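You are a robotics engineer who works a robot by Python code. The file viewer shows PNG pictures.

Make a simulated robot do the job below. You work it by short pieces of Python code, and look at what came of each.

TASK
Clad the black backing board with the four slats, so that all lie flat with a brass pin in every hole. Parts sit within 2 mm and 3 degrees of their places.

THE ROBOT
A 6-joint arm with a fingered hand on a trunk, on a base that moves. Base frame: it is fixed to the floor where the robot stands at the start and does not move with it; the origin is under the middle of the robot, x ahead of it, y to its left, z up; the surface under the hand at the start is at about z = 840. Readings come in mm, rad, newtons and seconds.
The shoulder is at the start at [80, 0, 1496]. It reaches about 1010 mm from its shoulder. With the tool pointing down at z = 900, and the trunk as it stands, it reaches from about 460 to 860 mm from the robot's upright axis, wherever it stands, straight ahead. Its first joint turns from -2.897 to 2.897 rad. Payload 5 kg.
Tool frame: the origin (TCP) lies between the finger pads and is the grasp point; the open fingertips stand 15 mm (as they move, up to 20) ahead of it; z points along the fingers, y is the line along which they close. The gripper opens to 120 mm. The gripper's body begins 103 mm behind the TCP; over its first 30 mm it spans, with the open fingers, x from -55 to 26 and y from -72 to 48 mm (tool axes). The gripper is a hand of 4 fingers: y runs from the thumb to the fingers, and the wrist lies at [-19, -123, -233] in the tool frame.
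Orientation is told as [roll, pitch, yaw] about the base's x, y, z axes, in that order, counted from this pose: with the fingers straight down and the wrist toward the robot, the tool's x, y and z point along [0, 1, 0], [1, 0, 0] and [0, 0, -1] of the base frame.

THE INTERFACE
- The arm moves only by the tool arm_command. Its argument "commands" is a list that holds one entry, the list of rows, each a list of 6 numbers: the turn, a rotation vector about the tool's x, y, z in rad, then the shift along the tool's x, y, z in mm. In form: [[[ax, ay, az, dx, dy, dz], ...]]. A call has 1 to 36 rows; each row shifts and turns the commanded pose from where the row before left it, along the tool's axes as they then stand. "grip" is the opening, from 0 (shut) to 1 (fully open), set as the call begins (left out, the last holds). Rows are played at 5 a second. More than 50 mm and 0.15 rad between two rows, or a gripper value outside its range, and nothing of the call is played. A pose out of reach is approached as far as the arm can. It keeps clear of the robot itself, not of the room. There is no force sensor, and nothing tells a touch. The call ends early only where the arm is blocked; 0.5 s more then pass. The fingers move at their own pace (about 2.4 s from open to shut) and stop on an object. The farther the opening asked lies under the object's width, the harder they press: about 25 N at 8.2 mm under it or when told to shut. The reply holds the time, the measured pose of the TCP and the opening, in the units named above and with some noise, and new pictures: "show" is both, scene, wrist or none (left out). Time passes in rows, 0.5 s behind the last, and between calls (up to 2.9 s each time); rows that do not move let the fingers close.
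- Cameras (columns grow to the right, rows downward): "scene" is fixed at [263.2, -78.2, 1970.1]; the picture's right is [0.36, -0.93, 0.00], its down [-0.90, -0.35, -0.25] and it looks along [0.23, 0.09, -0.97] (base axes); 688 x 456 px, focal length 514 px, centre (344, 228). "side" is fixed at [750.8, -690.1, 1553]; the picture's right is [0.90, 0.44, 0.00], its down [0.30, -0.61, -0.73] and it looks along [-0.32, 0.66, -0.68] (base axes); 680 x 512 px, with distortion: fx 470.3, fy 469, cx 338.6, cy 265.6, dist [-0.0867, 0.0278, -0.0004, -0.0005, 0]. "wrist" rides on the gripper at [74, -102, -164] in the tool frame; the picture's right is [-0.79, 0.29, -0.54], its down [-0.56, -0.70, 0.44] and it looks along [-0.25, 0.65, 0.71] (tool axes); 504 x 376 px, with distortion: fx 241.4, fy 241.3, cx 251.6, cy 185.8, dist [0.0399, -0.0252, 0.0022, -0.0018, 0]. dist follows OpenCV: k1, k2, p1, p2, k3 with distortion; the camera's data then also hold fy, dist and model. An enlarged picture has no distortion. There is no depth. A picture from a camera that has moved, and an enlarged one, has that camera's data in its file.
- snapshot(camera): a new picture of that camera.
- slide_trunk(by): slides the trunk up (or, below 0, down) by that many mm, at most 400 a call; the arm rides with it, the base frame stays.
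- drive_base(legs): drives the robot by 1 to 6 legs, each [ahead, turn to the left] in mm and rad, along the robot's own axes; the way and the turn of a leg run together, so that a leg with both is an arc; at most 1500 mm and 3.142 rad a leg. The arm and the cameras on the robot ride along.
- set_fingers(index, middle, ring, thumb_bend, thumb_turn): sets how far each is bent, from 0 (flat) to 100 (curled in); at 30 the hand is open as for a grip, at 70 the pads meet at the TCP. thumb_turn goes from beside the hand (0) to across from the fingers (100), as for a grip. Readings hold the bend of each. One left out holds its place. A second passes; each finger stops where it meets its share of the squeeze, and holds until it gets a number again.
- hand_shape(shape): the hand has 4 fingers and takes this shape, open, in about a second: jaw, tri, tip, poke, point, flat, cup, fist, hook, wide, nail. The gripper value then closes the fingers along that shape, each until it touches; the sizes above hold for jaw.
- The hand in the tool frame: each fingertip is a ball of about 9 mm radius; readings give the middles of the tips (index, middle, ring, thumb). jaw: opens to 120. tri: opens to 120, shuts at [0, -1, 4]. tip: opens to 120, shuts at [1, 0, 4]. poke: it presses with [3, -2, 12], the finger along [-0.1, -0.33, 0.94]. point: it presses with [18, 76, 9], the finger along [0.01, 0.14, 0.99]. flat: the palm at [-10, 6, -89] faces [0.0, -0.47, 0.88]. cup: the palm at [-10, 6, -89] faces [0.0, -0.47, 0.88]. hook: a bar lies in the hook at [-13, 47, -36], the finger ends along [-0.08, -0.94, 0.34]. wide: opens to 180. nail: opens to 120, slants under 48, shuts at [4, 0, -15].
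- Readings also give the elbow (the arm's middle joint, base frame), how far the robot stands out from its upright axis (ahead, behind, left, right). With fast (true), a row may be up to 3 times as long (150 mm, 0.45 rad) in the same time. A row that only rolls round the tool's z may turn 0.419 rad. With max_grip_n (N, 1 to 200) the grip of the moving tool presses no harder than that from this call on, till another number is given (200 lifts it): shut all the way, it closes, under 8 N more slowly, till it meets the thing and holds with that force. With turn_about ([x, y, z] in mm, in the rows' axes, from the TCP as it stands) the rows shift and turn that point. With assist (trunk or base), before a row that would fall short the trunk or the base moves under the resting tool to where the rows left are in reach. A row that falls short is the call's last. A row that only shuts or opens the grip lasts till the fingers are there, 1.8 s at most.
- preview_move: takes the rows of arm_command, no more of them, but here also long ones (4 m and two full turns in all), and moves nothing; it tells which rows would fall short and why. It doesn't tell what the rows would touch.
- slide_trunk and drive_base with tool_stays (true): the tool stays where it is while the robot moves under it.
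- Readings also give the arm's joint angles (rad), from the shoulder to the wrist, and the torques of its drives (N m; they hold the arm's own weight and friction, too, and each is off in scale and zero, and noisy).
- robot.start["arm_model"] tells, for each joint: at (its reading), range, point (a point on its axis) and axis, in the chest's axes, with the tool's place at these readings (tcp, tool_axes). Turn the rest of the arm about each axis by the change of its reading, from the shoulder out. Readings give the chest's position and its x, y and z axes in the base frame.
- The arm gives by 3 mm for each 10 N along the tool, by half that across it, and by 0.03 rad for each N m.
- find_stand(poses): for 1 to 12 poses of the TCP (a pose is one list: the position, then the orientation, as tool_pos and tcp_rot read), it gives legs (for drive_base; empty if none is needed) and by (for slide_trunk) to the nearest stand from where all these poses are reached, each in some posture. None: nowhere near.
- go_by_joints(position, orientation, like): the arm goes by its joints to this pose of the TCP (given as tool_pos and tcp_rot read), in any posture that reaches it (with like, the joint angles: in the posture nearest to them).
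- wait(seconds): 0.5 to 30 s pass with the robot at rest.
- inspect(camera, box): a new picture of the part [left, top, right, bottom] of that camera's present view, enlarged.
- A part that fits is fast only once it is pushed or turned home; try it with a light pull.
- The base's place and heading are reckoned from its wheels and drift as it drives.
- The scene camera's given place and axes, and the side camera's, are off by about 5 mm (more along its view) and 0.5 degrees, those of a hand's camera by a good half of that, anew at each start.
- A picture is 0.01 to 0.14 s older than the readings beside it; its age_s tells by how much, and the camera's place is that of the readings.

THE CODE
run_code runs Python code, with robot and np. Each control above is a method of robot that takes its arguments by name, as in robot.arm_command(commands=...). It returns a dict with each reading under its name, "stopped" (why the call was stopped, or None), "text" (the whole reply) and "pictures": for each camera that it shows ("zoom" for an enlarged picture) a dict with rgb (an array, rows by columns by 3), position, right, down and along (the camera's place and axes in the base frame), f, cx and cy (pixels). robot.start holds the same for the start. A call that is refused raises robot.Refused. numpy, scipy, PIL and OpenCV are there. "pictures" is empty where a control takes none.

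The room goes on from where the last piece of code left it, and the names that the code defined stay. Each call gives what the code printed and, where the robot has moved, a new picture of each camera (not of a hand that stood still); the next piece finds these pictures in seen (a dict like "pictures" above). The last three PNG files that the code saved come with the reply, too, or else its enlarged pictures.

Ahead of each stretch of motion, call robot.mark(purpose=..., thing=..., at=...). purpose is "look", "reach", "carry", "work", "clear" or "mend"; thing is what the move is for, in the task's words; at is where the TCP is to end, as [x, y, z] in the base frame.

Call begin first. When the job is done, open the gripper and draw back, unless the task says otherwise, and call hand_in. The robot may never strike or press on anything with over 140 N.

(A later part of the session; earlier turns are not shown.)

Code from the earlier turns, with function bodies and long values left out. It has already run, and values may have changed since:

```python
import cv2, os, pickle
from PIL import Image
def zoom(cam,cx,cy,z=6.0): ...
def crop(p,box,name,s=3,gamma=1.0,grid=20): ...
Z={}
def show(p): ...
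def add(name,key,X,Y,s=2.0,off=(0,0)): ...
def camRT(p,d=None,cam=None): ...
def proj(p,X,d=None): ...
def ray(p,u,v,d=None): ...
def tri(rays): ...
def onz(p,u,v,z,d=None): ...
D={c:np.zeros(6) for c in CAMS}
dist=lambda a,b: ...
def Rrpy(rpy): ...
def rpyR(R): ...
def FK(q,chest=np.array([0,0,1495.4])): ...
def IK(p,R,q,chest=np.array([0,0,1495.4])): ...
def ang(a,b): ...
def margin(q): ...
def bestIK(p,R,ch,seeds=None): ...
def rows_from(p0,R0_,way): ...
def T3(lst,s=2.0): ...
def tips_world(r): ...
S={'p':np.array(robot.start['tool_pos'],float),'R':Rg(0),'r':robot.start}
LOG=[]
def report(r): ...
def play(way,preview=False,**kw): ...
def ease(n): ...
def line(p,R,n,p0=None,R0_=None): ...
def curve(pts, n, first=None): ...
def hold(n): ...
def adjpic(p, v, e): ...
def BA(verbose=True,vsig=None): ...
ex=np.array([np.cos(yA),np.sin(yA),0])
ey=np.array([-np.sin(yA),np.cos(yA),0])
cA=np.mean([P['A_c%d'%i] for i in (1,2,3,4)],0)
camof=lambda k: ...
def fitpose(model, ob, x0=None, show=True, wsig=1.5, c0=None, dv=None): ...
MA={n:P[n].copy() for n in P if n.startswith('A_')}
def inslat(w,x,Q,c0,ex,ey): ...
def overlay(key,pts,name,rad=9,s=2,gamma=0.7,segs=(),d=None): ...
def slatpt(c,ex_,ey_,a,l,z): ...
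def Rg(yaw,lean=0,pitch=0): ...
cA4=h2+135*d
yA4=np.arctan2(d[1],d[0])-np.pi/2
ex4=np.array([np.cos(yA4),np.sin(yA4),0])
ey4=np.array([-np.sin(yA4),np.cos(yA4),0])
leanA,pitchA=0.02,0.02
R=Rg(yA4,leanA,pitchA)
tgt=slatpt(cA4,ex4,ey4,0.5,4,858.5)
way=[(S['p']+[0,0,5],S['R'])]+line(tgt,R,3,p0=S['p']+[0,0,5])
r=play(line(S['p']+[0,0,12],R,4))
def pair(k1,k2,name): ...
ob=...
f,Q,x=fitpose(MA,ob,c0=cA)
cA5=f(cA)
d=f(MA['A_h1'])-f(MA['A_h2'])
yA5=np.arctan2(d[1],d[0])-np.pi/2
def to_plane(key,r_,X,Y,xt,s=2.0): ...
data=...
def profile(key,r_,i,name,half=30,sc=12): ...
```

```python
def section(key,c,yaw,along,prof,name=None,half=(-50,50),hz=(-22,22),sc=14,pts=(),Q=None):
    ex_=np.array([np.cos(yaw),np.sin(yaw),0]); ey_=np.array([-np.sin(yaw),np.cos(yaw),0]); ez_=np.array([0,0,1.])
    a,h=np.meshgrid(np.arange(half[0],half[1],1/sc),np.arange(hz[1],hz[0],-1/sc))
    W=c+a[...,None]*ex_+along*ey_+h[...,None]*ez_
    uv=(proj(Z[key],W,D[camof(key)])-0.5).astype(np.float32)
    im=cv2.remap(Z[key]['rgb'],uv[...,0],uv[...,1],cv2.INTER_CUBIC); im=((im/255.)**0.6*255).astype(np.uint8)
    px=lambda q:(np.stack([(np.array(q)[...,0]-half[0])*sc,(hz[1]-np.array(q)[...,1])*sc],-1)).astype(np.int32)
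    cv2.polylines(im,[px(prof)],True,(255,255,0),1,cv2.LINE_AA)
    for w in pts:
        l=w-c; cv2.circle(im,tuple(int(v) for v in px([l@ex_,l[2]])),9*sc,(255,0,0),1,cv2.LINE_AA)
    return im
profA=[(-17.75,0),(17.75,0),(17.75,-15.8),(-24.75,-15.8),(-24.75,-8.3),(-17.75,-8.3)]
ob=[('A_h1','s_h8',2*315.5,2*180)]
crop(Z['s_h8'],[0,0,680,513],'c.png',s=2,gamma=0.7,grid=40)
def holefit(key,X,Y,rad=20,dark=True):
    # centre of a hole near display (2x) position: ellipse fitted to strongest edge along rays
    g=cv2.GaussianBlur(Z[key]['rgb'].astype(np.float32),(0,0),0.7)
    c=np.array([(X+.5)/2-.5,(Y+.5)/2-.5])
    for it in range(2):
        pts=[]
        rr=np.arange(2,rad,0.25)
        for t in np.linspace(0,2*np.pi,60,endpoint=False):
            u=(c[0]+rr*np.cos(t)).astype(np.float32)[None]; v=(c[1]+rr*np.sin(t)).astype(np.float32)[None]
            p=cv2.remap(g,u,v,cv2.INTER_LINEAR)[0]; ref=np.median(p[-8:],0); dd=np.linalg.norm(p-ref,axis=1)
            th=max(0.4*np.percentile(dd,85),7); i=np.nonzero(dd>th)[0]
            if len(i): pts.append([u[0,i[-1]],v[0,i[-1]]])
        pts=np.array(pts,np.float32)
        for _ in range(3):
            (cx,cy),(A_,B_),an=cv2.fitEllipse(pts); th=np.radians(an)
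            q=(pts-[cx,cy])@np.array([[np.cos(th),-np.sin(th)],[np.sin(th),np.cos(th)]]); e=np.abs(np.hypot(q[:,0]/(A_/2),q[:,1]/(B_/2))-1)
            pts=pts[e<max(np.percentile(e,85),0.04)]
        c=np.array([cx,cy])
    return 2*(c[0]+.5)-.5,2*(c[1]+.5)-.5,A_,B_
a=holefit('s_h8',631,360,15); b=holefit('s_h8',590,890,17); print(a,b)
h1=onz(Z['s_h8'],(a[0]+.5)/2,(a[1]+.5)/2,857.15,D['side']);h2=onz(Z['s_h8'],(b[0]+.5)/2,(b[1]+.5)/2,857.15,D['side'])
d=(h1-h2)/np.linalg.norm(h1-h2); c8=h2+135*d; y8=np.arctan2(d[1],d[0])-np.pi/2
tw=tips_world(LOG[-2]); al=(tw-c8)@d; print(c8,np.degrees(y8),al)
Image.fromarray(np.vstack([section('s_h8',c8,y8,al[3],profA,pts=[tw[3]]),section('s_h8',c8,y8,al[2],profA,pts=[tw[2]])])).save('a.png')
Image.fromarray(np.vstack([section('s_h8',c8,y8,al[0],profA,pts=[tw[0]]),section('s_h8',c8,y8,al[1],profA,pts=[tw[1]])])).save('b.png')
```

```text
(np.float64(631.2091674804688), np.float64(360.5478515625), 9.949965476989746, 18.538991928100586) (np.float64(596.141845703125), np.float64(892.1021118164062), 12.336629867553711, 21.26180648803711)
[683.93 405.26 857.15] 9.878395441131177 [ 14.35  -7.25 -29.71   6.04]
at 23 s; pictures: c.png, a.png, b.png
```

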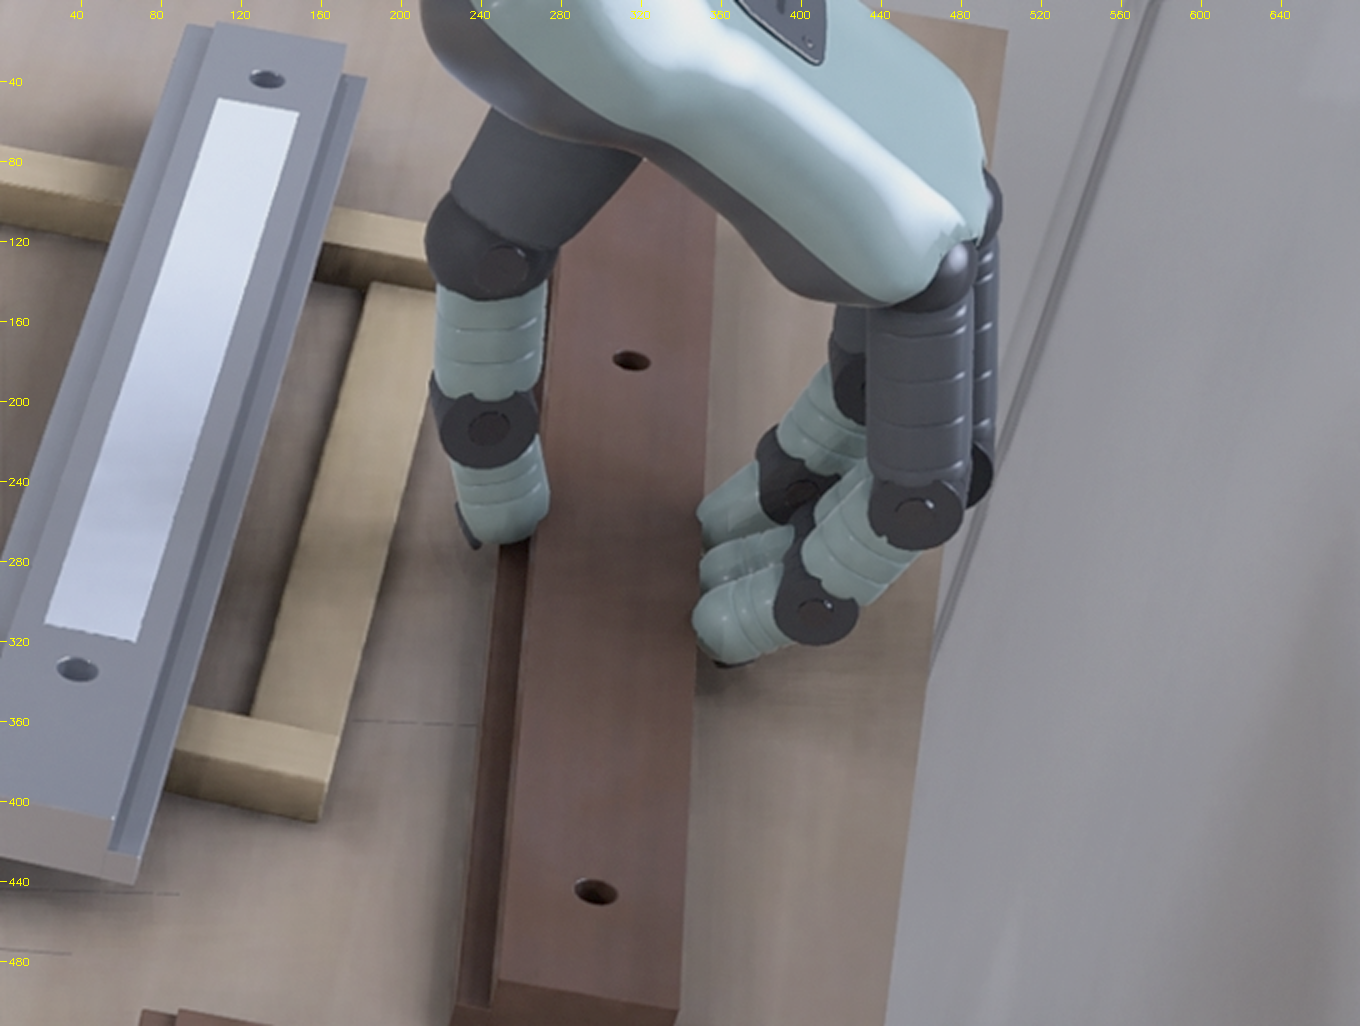

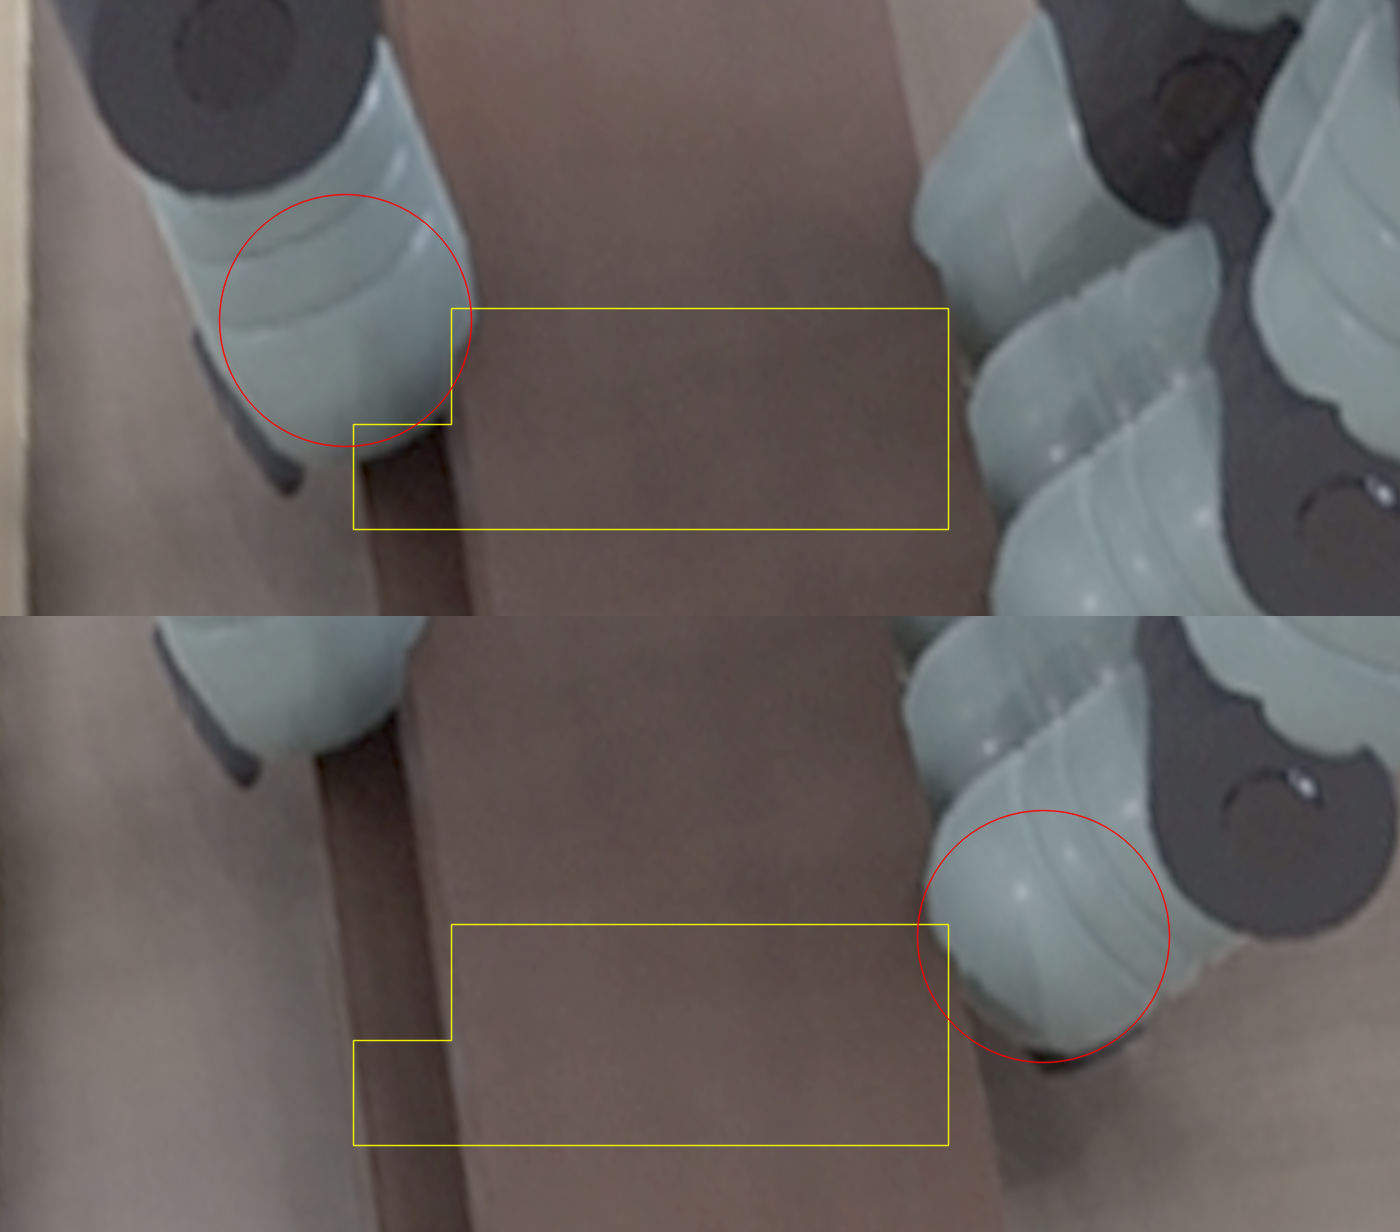

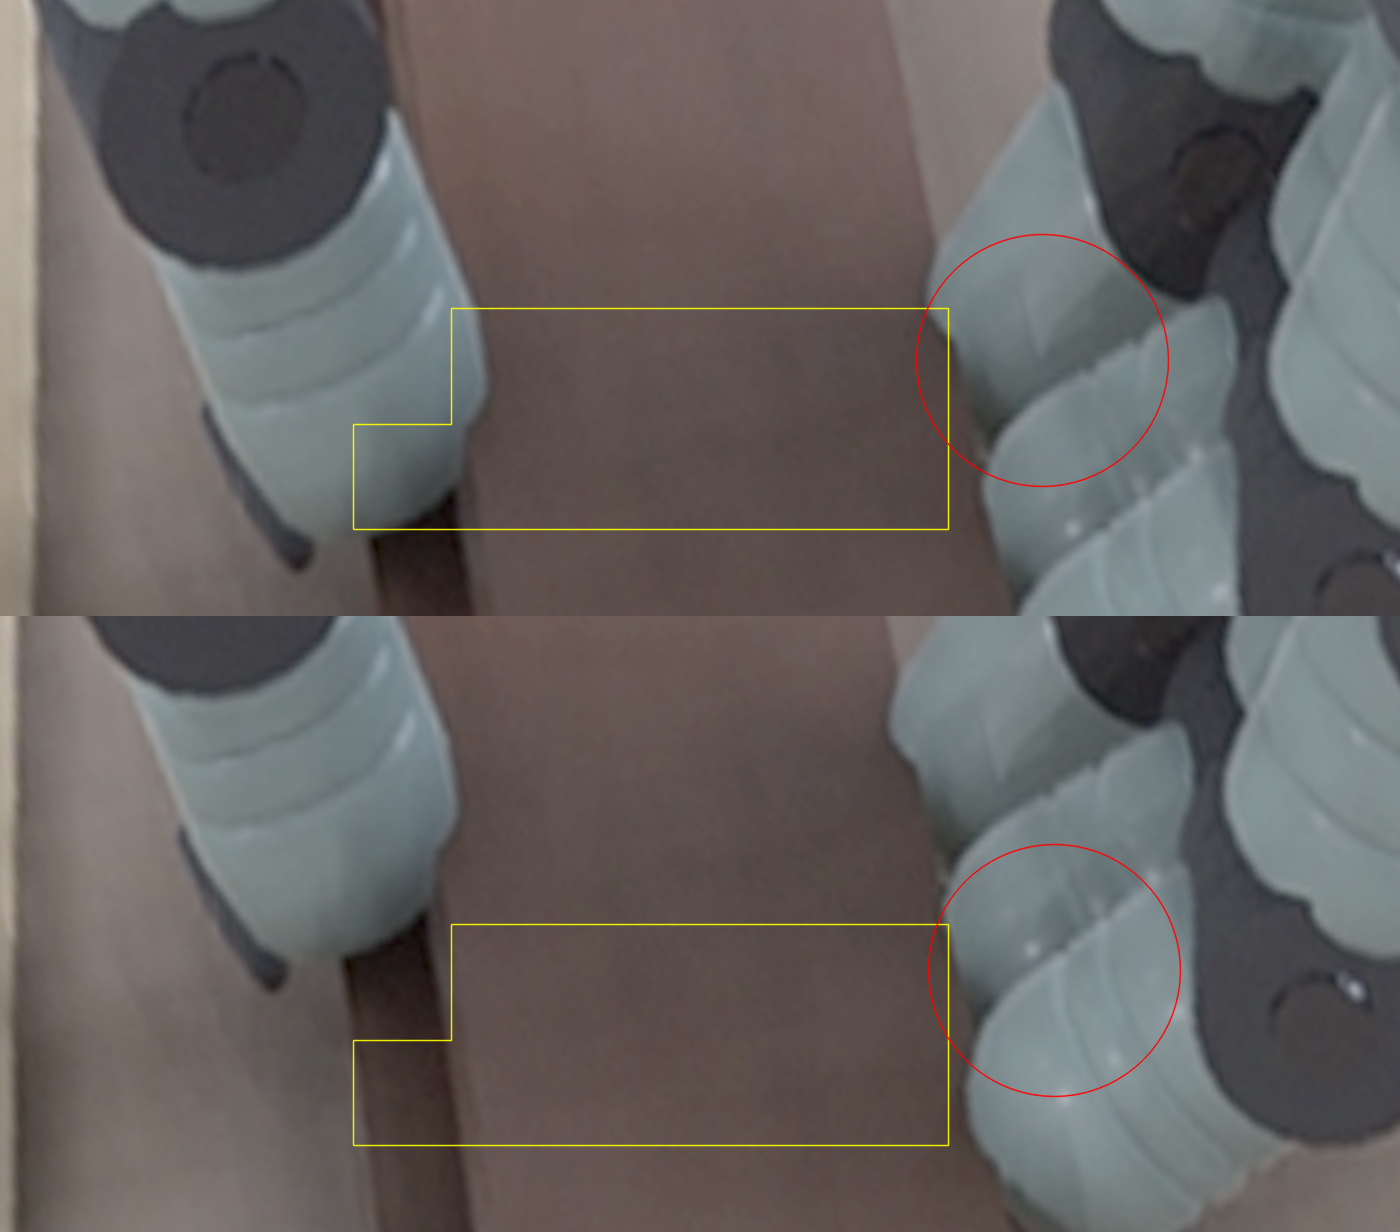

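```python
ch=np.array([0,0,1495.4])
for lean in (0.085,0.28):
  for dz in (0,60):
    for xx in (360,390,420,450,480):
        yy=406-(577-xx)*0.103*1+0  # along the rails
        out=[]
        for z in (868,905):
            q,e=bestIK(np.array([xx,yy,z],float),Rg(np.radians(185.9),lean,0.05),ch+[0,0,dz]); out.append('q4 %.2f q5 %.2f q6 %.2f q7 %.2f e%.1f'%(q[3],q[4],q[5],q[6],e))
        print(lean,dz,xx,round(yy),' | '.join(out))
q,e=bestIK(np.array([683,408,856.]),Rg(yA5,0.085,0.05),ch); print(q,e)
sp=seen['scene']; Z['c_r1']=zoom('scene',130,215,5); Z['c_r2']=zoom('scene',250,250,5)
Z['s_sill']=zoom('side',560,280,2.5)
```

```text
0.085 0 360 384 q4 1.04 q5 0.37 q6 -1.98 q7 -2.31 e0.0 | q4 1.16 q5 0.39 q6 -2.08 q7 -2.27 e0.0
0.085 0 390 387 q4 0.90 q5 0.34 q6 -1.93 q7 -2.37 e0.0 | q4 1.04 q5 0.36 q6 -2.05 q7 -2.32 e0.0
0.085 0 420 390 q4 0.72 q5 0.32 q6 -1.87 q7 -2.43 e0.0 | q4 0.89 q5 0.34 q6 -2.00 q7 -2.38 e0.0
0.085 0 450 393 q4 0.42 q5 0.30 q6 -1.74 q7 -2.50 e0.0 | q4 0.70 q5 0.31 q6 -1.93 q7 -2.44 e0.0
0.085 0 480 396 q4 0.21 q5 0.28 q6 -1.62 q7 -2.56 e12.8 | q4 0.31 q5 0.28 q6 -1.74 q7 -2.53 e0.0
0.085 60 360 384 q4 0.75 q5 0.34 q6 -1.77 q7 -2.39 e0.0 | q4 0.94 q5 0.36 q6 -1.90 q7 -2.34 e0.0
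0.085 60 390 387 q4 0.53 q5 0.32 q6 -1.68 q7 -2.46 e0.0 | q4 0.79 q5 0.33 q6 -1.85 q7 -2.40 e0.0
0.085 60 420 390 q4 0.21 q5 0.31 q6 -1.52 q7 -2.54 e7.0 | q4 0.57 q5 0.31 q6 -1.76 q7 -2.46 e0.0
0.085 60 450 393 q4 0.21 q5 0.29 q6 -1.51 q7 -2.56 e21.8 | q4 0.21 q5 0.29 q6 -1.59 q7 -2.54 e6.1
0.085 60 480 396 q4 0.21 q5 0.28 q6 -1.50 q7 -2.58 e37.1 | q4 0.21 q5 0.28 q6 -1.58 q7 -2.57 e21.7
0.28 0 360 384 q4 1.26 q5 0.25 q6 -1.93 q7 -2.26 e0.0 | q4 1.36 q5 0.26 q6 -2.04 q7 -2.23 e0.0
0.28 0 390 387 q4 1.16 q5 0.23 q6 -1.91 q7 -2.31 e0.0 | q4 1.27 q5 0.24 q6 -2.01 q7 -2.28 e0.0
0.28 0 420 390 q4 1.04 q5 0.22 q6 -1.87 q7 -2.36 e0.0 | q4 1.16 q5 0.23 q6 -1.98 q7 -2.33 e0.0
0.28 0 450 393 q4 0.90 q5 0.21 q6 -1.82 q7 -2.41 e0.0 | q4 1.04 q5 0.21 q6 -1.94 q7 -2.38 e0.0
0.28 0 480 396 q4 0.72 q5 0.19 q6 -1.74 q7 -2.45 e0.0 | q4 0.89 q5 0.20 q6 -1.88 q7 -2.43 e0.0
0.28 60 360 384 q4 1.05 q5 0.24 q6 -1.75 q7 -2.31 e0.0 | q4 1.18 q5 0.24 q6 -1.87 q7 -2.28 e0.0
0.28 60 390 387 q4 0.93 q5 0.22 q6 -1.71 q7 -2.36 e0.0 | q4 1.08 q5 0.23 q6 -1.84 q7 -2.33 e0.0
0.28 60 420 390 q4 0.78 q5 0.21 q6 -1.66 q7 -2.41 e0.0 | q4 0.96 q5 0.21 q6 -1.80 q7 -2.38 e0.0
0.28 60 450 393 q4 0.56 q5 0.20 q6 -1.57 q7 -2.46 e0.0 | q4 0.80 q5 0.20 q6 -1.74 q7 -2.42 e0.0
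0.28 60 480 396 q4 0.21 q5 0.19 q6 -1.39 q7 -2.52 e6.1 | q4 0.58 q5 0.19 q6 -1.64 q7 -2.47 e0.0
[-0.62  0.74  0.    0.57 -0.28 -0.81  0.63] 4.3227870672756944e-13
at 23 s; pictures: 097_zoom.png, 098_zoom.png, 099_zoom.png
```

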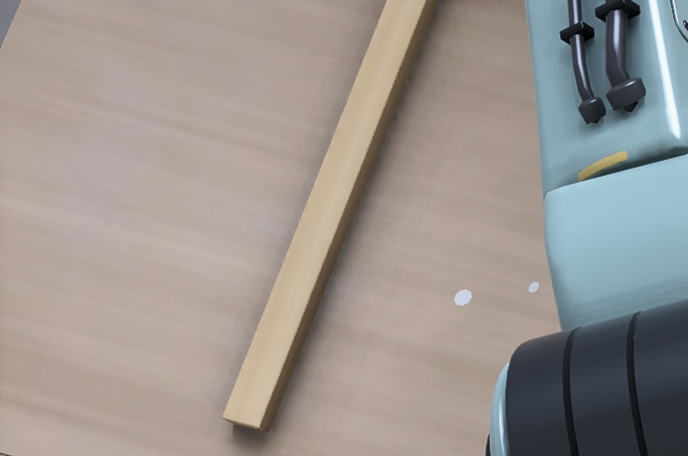

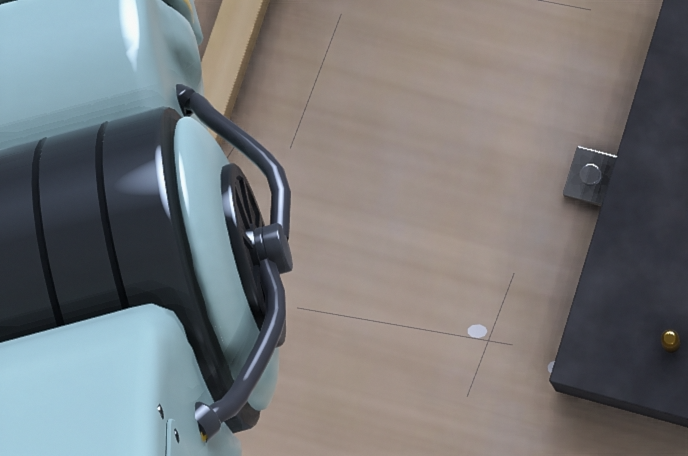

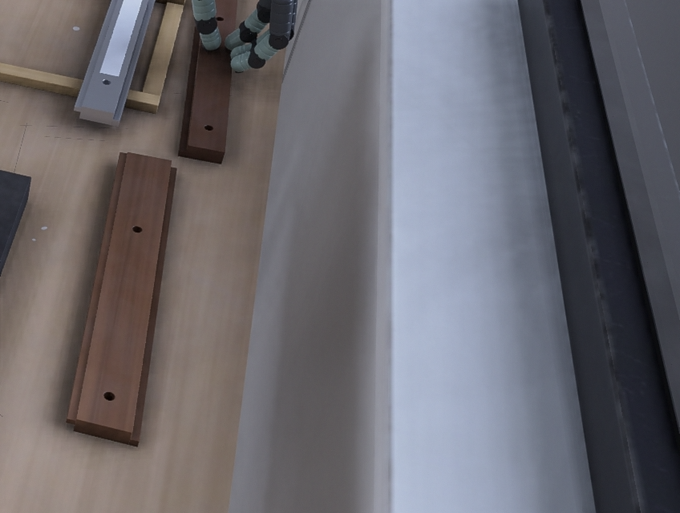

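```python
ex5=np.array([np.cos(yA5),np.sin(yA5),0]); ey5=np.array([-np.sin(yA5),np.cos(yA5),0])
leanA,pitchA=0.09,0.05
R=Rg(yA5,leanA,pitchA)
tgt=slatpt(cA5,ex5,ey5,0.5,4,855.6)
robot.mark(purpose='mend',thing='first slat (dark, tongue only)',at=[float(v) for v in tgt])
top=slatpt(cA5,ex5,ey5,0.5,4,874)
way=line(top,R,4)+line(tgt,R,4,p0=top,R0_=R)
r=play(way,grip=0.41)
print(tips_world(r))
r=play(hold(3),grip=0.0,max_grip_n=20)
print(tips_world(r))
Z['s_h10']=zoom('side',503,195)
a=holefit('s_h10',629,362,15); b=holefit('s_h10',576,891,17); print(a,b)
h1=onz(Z['s_h10'],(a[0]+.5)/2,(a[1]+.5)/2,857.15,D['side']);h2=onz(Z['s_h10'],(b[0]+.5)/2,(b[1]+.5)/2,857.15,D['side'])
d=(h1-h2)/np.linalg.norm(h1-h2); c8=h2+135*d; y8=np.arctan2(d[1],d[0])-np.pi/2
tw=tips_world(r); al=(tw-c8)@d; print(c8,np.degrees(y8),al)
Image.fromarray(np.vstack([section('s_h10',c8,y8,al[3],profA,pts=[tw[3]]),section('s_h10',c8,y8,al[2],profA,pts=[tw[2]])])).save('a.png')
Image.fromarray(np.vstack([section('s_h10',c8,y8,al[0],profA,pts=[tw[0]]),section('s_h10',c8,y8,al[1],profA,pts=[tw[1]])])).save('b.png')
```

```text
t 24.9 stopped None pos [681.8, 409.1, 858.0] rot [0.054, 0.091, 0.152] w 48.5
  meas-cmd [-0.25  1.4   2.4 ] mrad [ 3.78  1.6  -4.4 ]
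  tips [[8.1, 34.1, 4.6], [-15.3, 32.4, 3.2], [-34.6, 34.0, -0.2], [0.0, -35.1, 3.4]] bend [54.0, 54.0, 54.0, 55.0, 100.0]
  q [-0.623, 0.745, 0.0, 0.569, -0.283, -0.813, 0.632] tau [0.21, 27.7, 2.48, 10.21, 0.19, 0.88, -0.04] chest [-0.5, -1.1, 1495.3] base [-5.1, -1.6, 0.006]
[[713.73 422.43 850.76]
 [715.62 399.   851.05]
 [720.35 380.04 853.25]
 [646.92 403.94 857.81]]
t 26.6 stopped None pos [681.2, 410.6, 857.7] rot [0.052, 0.094, 0.156] w 31.6
  meas-cmd [-0.85  2.9   2.1 ] mrad [ 1.35  4.26 -0.22]
  tips [[8.7, 23.7, 4.9], [-14.4, 25.8, 4.6], [-35.0, 25.4, -0.2], [-1.0, -24.7, 3.6]] bend [60.0, 60.0, 60.0, 60.0, 100.0]
  q [-0.623, 0.745, 0.0, 0.569, -0.278, -0.812, 0.625] tau [1.5, 28.03, 3.05, 10.12, 0.16, 0.59, -0.12] chest [-0.3, -0.8, 1495.2] base [-5.1, -1.6, 0.006]
[[702.71 423.04 851.05]
 [708.28 400.54 849.96]
 [711.46 379.97 853.7 ]
 [656.7  405.92 856.39]]
(np.float64(626.6311645507812), np.float64(361.9300537109375), 9.841696739196777, 18.4306697845459) (np.float64(569.0310668945312), np.float64(889.887939453125), 12.45458984375, 21.249845504760742)
[681.51 403.96 857.15] 8.666782161296684 [ 15.66  -7.41 -28.24   5.68]
at 27 s; pictures: scene, wrist, side, a.png, b.png
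```

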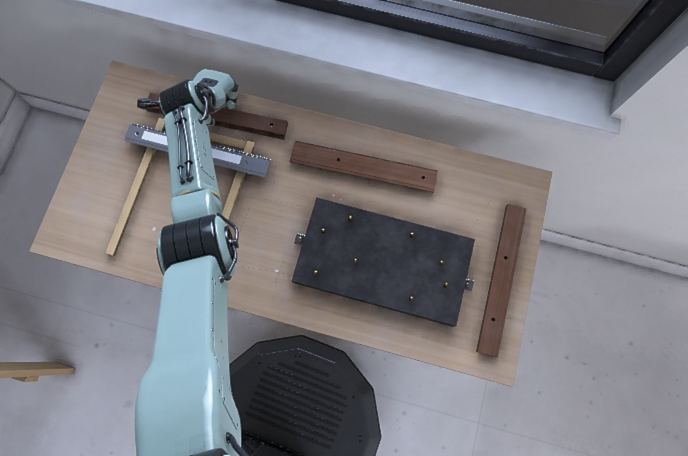

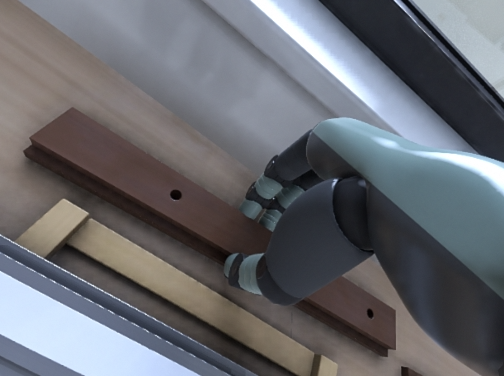

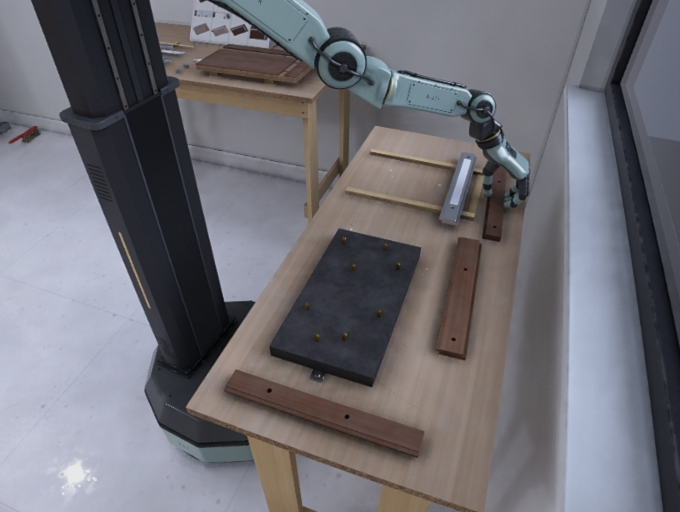

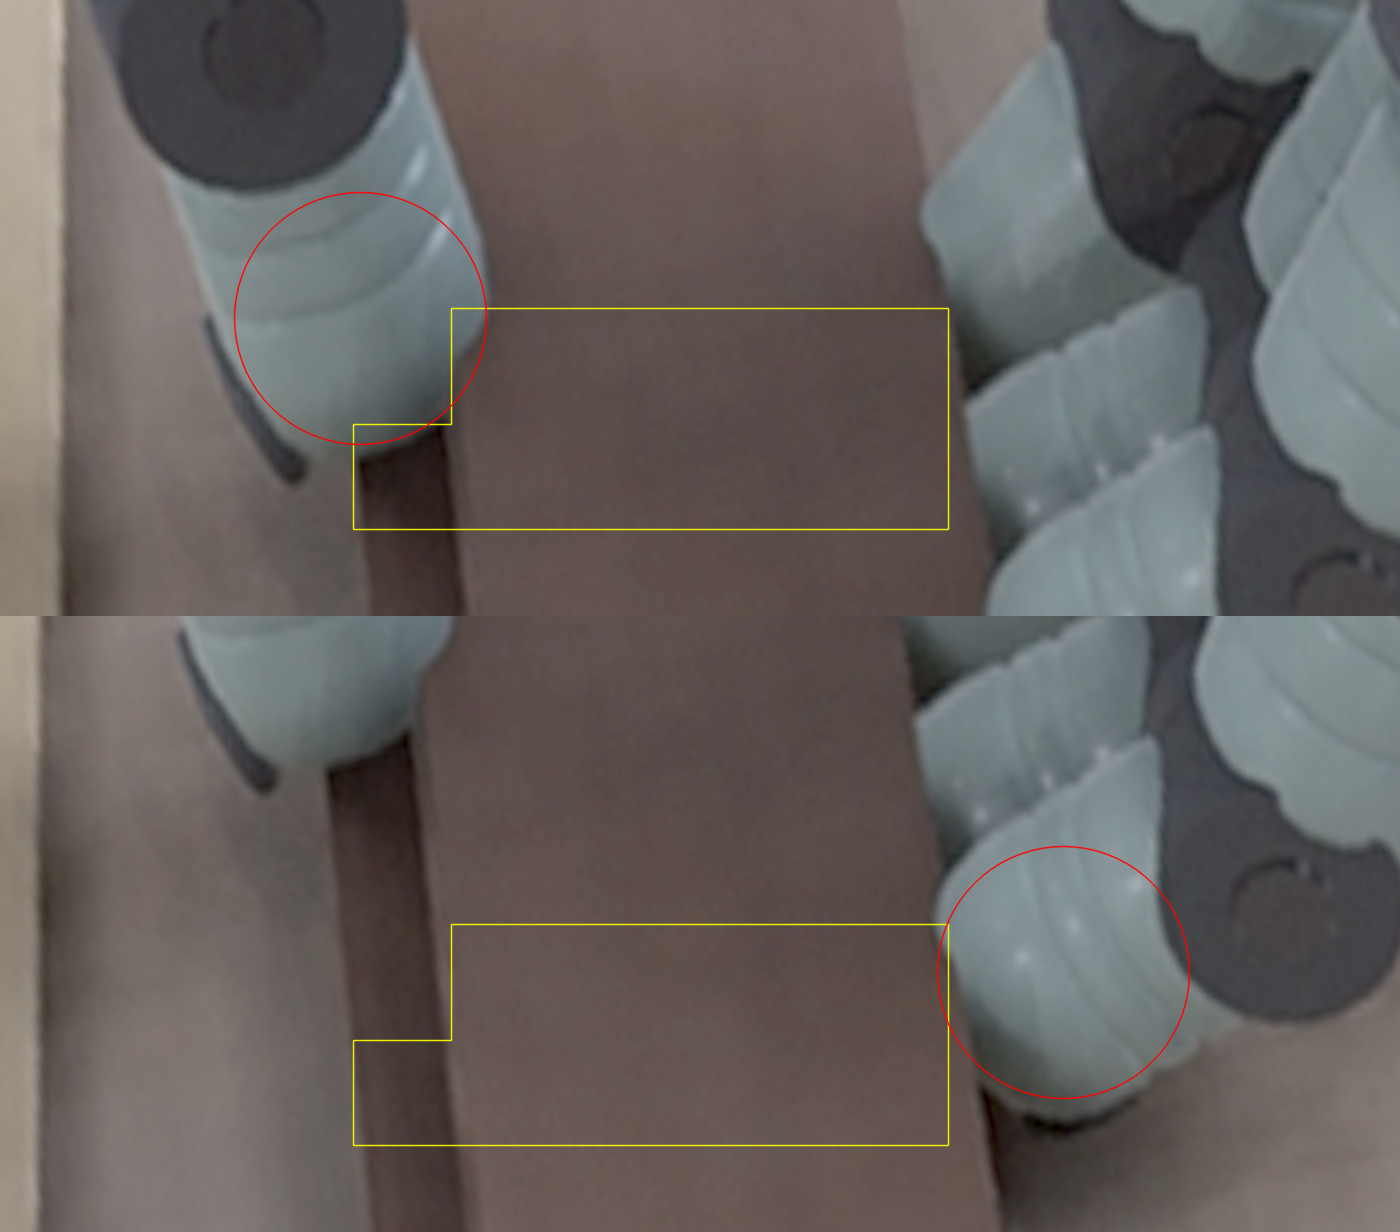

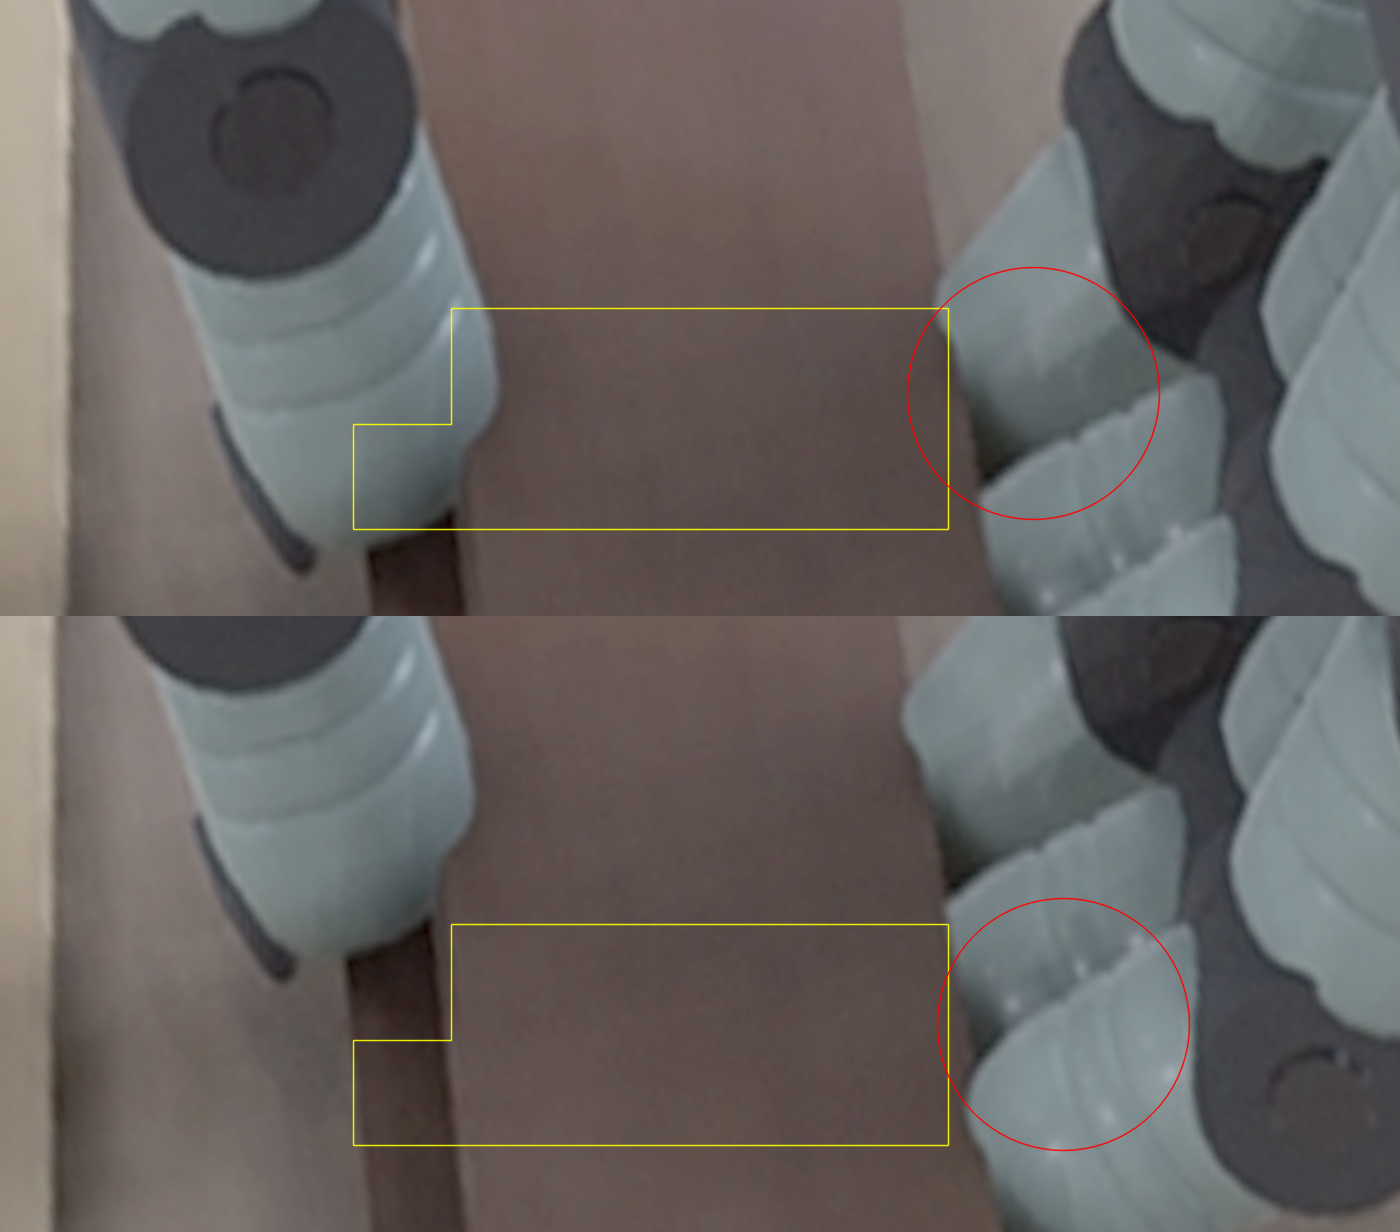

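```python
robot.mark(purpose='carry',thing='first slat (dark, tongue only)',at=[445.0,393.0,868.0])
r=play(line(S['p']+[0,0,16],R,6))
print(tips_world(r))
Z['s_h11']=zoom('side',503,195); Z['w11_a']=zoom('wrist',100,155,3); Z['w11_b']=zoom('wrist',325,305,3)
crop(Z['s_h11'],[0,0,680,513],'a.png',s=2,gamma=0.7,grid=40)
crop(Z['w11_a'],[0,0,504,376],'b.png',s=2,gamma=0.7,grid=40)
crop(Z['w11_b'],[0,0,504,376],'c.png',s=2,gamma=0.7,grid=40)
```

```text
t 28.0 stopped None pos [681.0, 410.8, 870.4] rot [0.051, 0.094, 0.154] w 30.9
  meas-cmd [-1.05  3.1  -1.2 ] mrad [ 0.37  4.11 -2.13]
  tips [[8.0, 24.5, 4.7], [-14.9, 25.1, 5.5], [-35.5, 23.6, -0.2], [1.4, -24.4, 2.8]] bend [60.0, 60.0, 60.0, 60.0, 100.0]
  q [-0.621, 0.716, 0.0, 0.667, -0.262, -0.88, 0.604] tau [1.43, 31.88, 3.3, 12.51, -0.08, 1.09, -0.11] chest [0.4, 0.2, 1496.1] base [-5.1, -1.6, 0.006]
[[703.44 422.61 863.83]
 [707.35 400.12 861.82]
 [709.51 379.34 866.58]
 [656.51 408.56 869.98]]
at 28 s; pictures: scene, wrist, side, a.png, b.png, c.png
```

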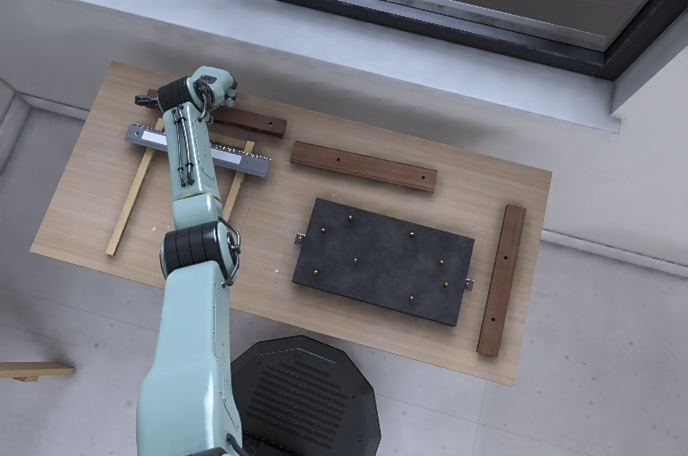

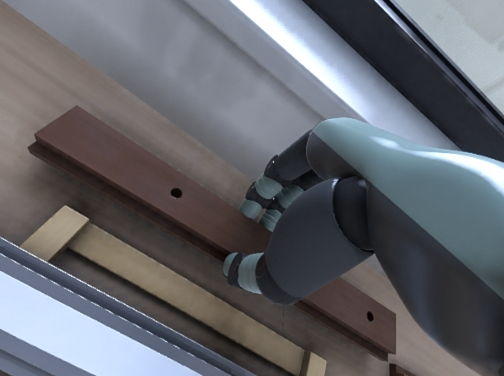

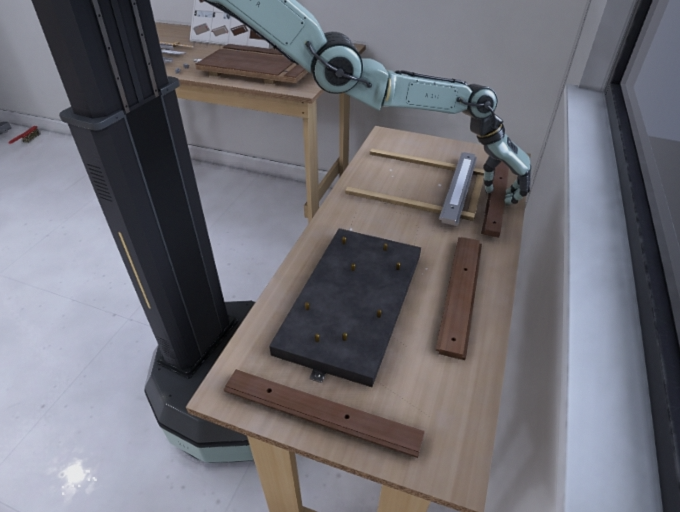

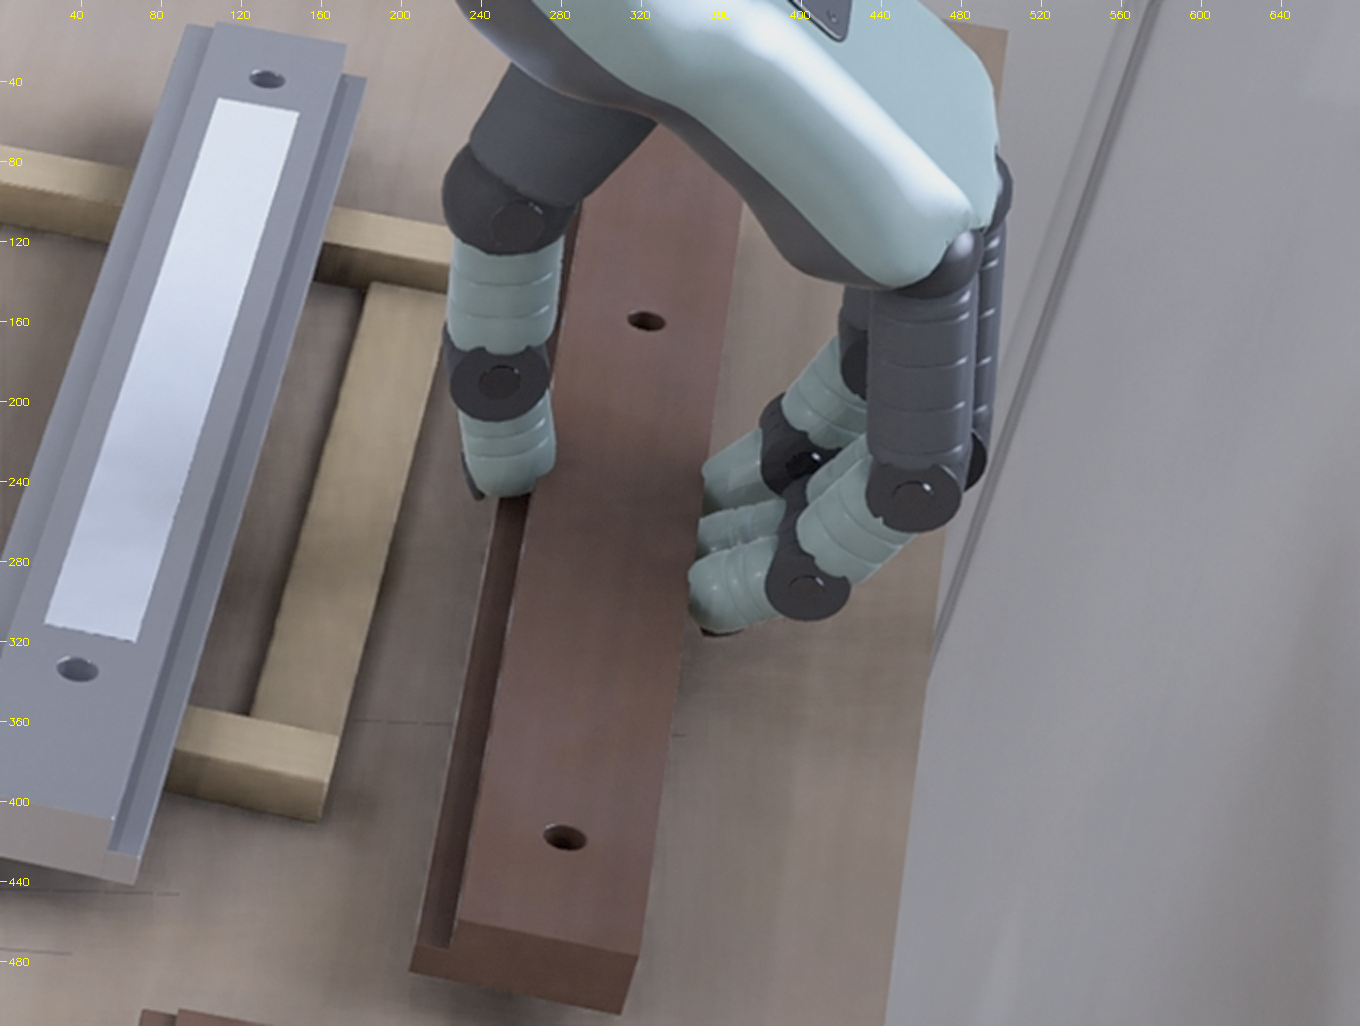

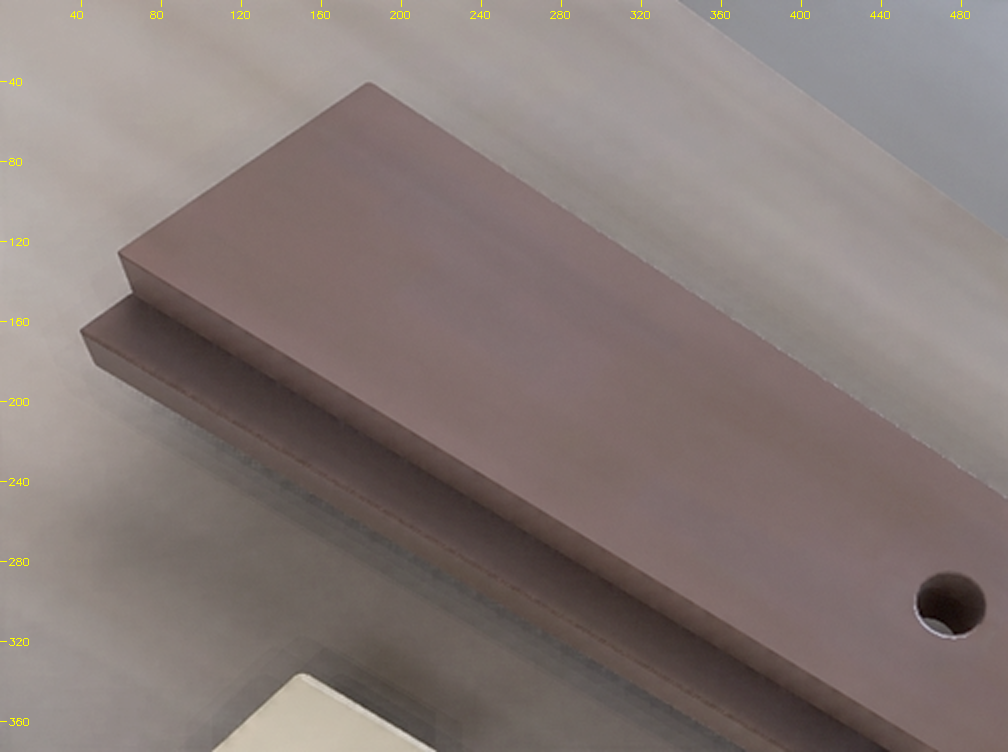

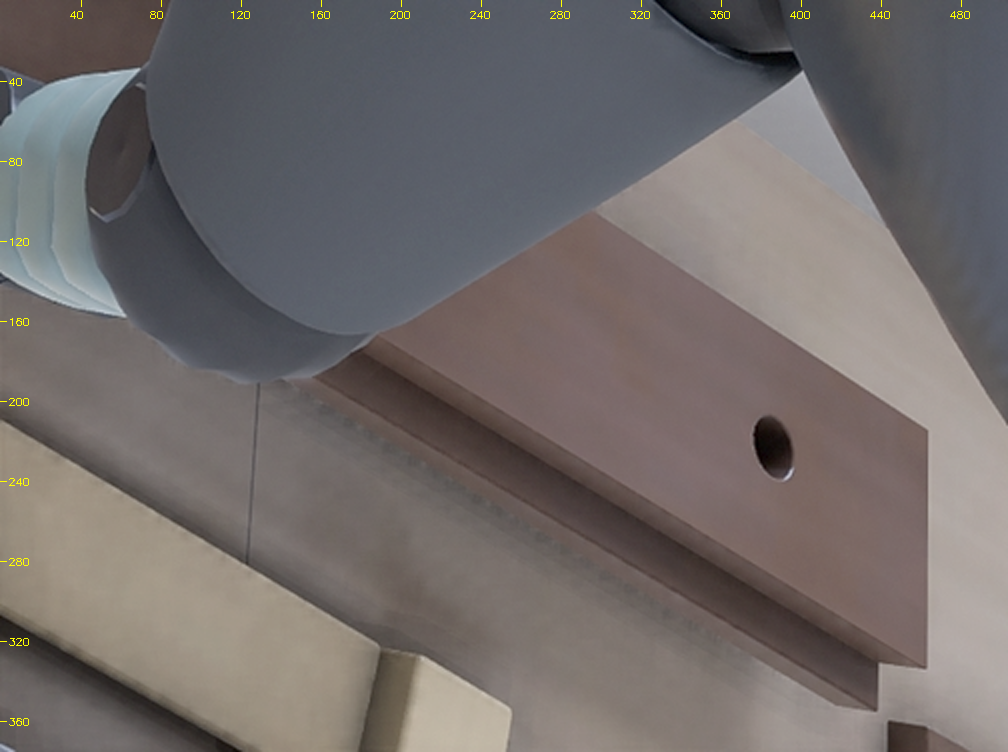

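```python
ob=[('A_c1','w11_a',369,82),('A_c2','w11_a',118,252),('A_t1','w11_a',80,330),('A_h1','w11_a',950,605),('A_h2','w11_b',774,448),('A_c3','w11_b',927,430),('A_c4','w11_b',927,668),('A_b1','w11_b',840,706),
('A_h1','s_h11',646,321),('A_h2','s_h11',565,837),('A_c4','s_h11',459,919),('A_c3','s_h11',638,956),('A_b1','s_h11',409,971),('A_b2','s_h11',621,1014)]
f,Q,x=fitpose(MA,ob,c0=cA)
print(inslat(tips_world(LOG[-1]),x,Q,cA,ex,ey))
def flow(k1,k2,pts,w=14):
    g1=cv2.cvtColor(Z[k1]['rgb'],cv2.COLOR_RGB2GRAY); g2=cv2.cvtColor(Z[k2]['rgb'],cv2.COLOR_RGB2GRAY)
    p=(np.array(pts,np.float32)+.5)/2-.5
    q,st,er=cv2.calcOpticalFlowPyrLK(g1,g2,p.reshape(-1,1,2),None,winSize=(2*w+1,2*w+1),maxLevel=2)
    return 2*(q.reshape(-1,2)-p)
r=robot.wait(seconds=2.0); LOG.append(r); report(r)
Z['w12_a']=zoom('wrist',100,155,3); Z['w12_b']=zoom('wrist',325,305,3)
print(flow('w11_a','w12_a',[(369,82),(118,252),(950,605)]),flow('w11_b','w12_b',[(774,448),(927,430),(927,668)]))
```

```text
shift [-1.84 -1.68 11.8 ] rot deg [-0.37  0.46 -3.2 ] wrist adj [-0.19 -0.08 -0.78 -0.15 -0.06  0.72] res px [-0.2  0.4 -0.  -0.2 -0.1  0.3  0.4 -0.6  0.  -0.6 -0.1  0.6  0.7  0.6 -0.9 -0.4  0.1 -0.  -0.2  0.4  0.2  0.2  0.  -0.6 -0.  -0.4 -0.   0.4]
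[[ 24.43  15.55  -4.78]
 [ 25.52  -7.25  -6.9 ]
 [ 25.03 -28.16  -2.26]
 [-23.94   7.43   0.89]]
t 30.0 stopped None pos [681.3, 411.0, 870.6] rot [0.051, 0.094, 0.154] w 31.4
  meas-cmd [-0.75  3.3  -1.  ] mrad [ 0.37  4.11 -2.13]
  tips [[6.5, 25.5, 4.7], [-14.1, 25.1, 3.7], [-35.5, 23.6, -0.2], [1.4, -24.4, 2.8]] bend [60.0, 60.0, 61.0, 60.0, 100.0]
  q [-0.621, 0.717, 0.0, 0.665, -0.262, -0.88, 0.604] tau [1.18, 31.89, 3.62, 12.7, -0.09, 1.1, -0.17] chest [0.6, 0.3, 1496.1] base [-5.1, -1.6, 0.006]
[[-0.67  1.91]
 [-0.48  3.64]
 [ 0.44  1.96]] [[ 2.75  0.28]
 [ 3.34 -0.12]
 [ 2.63  0.04]]
at 30 s; pictures: scene, wrist, side, 110_zoom.png, 111_zoom.png
```

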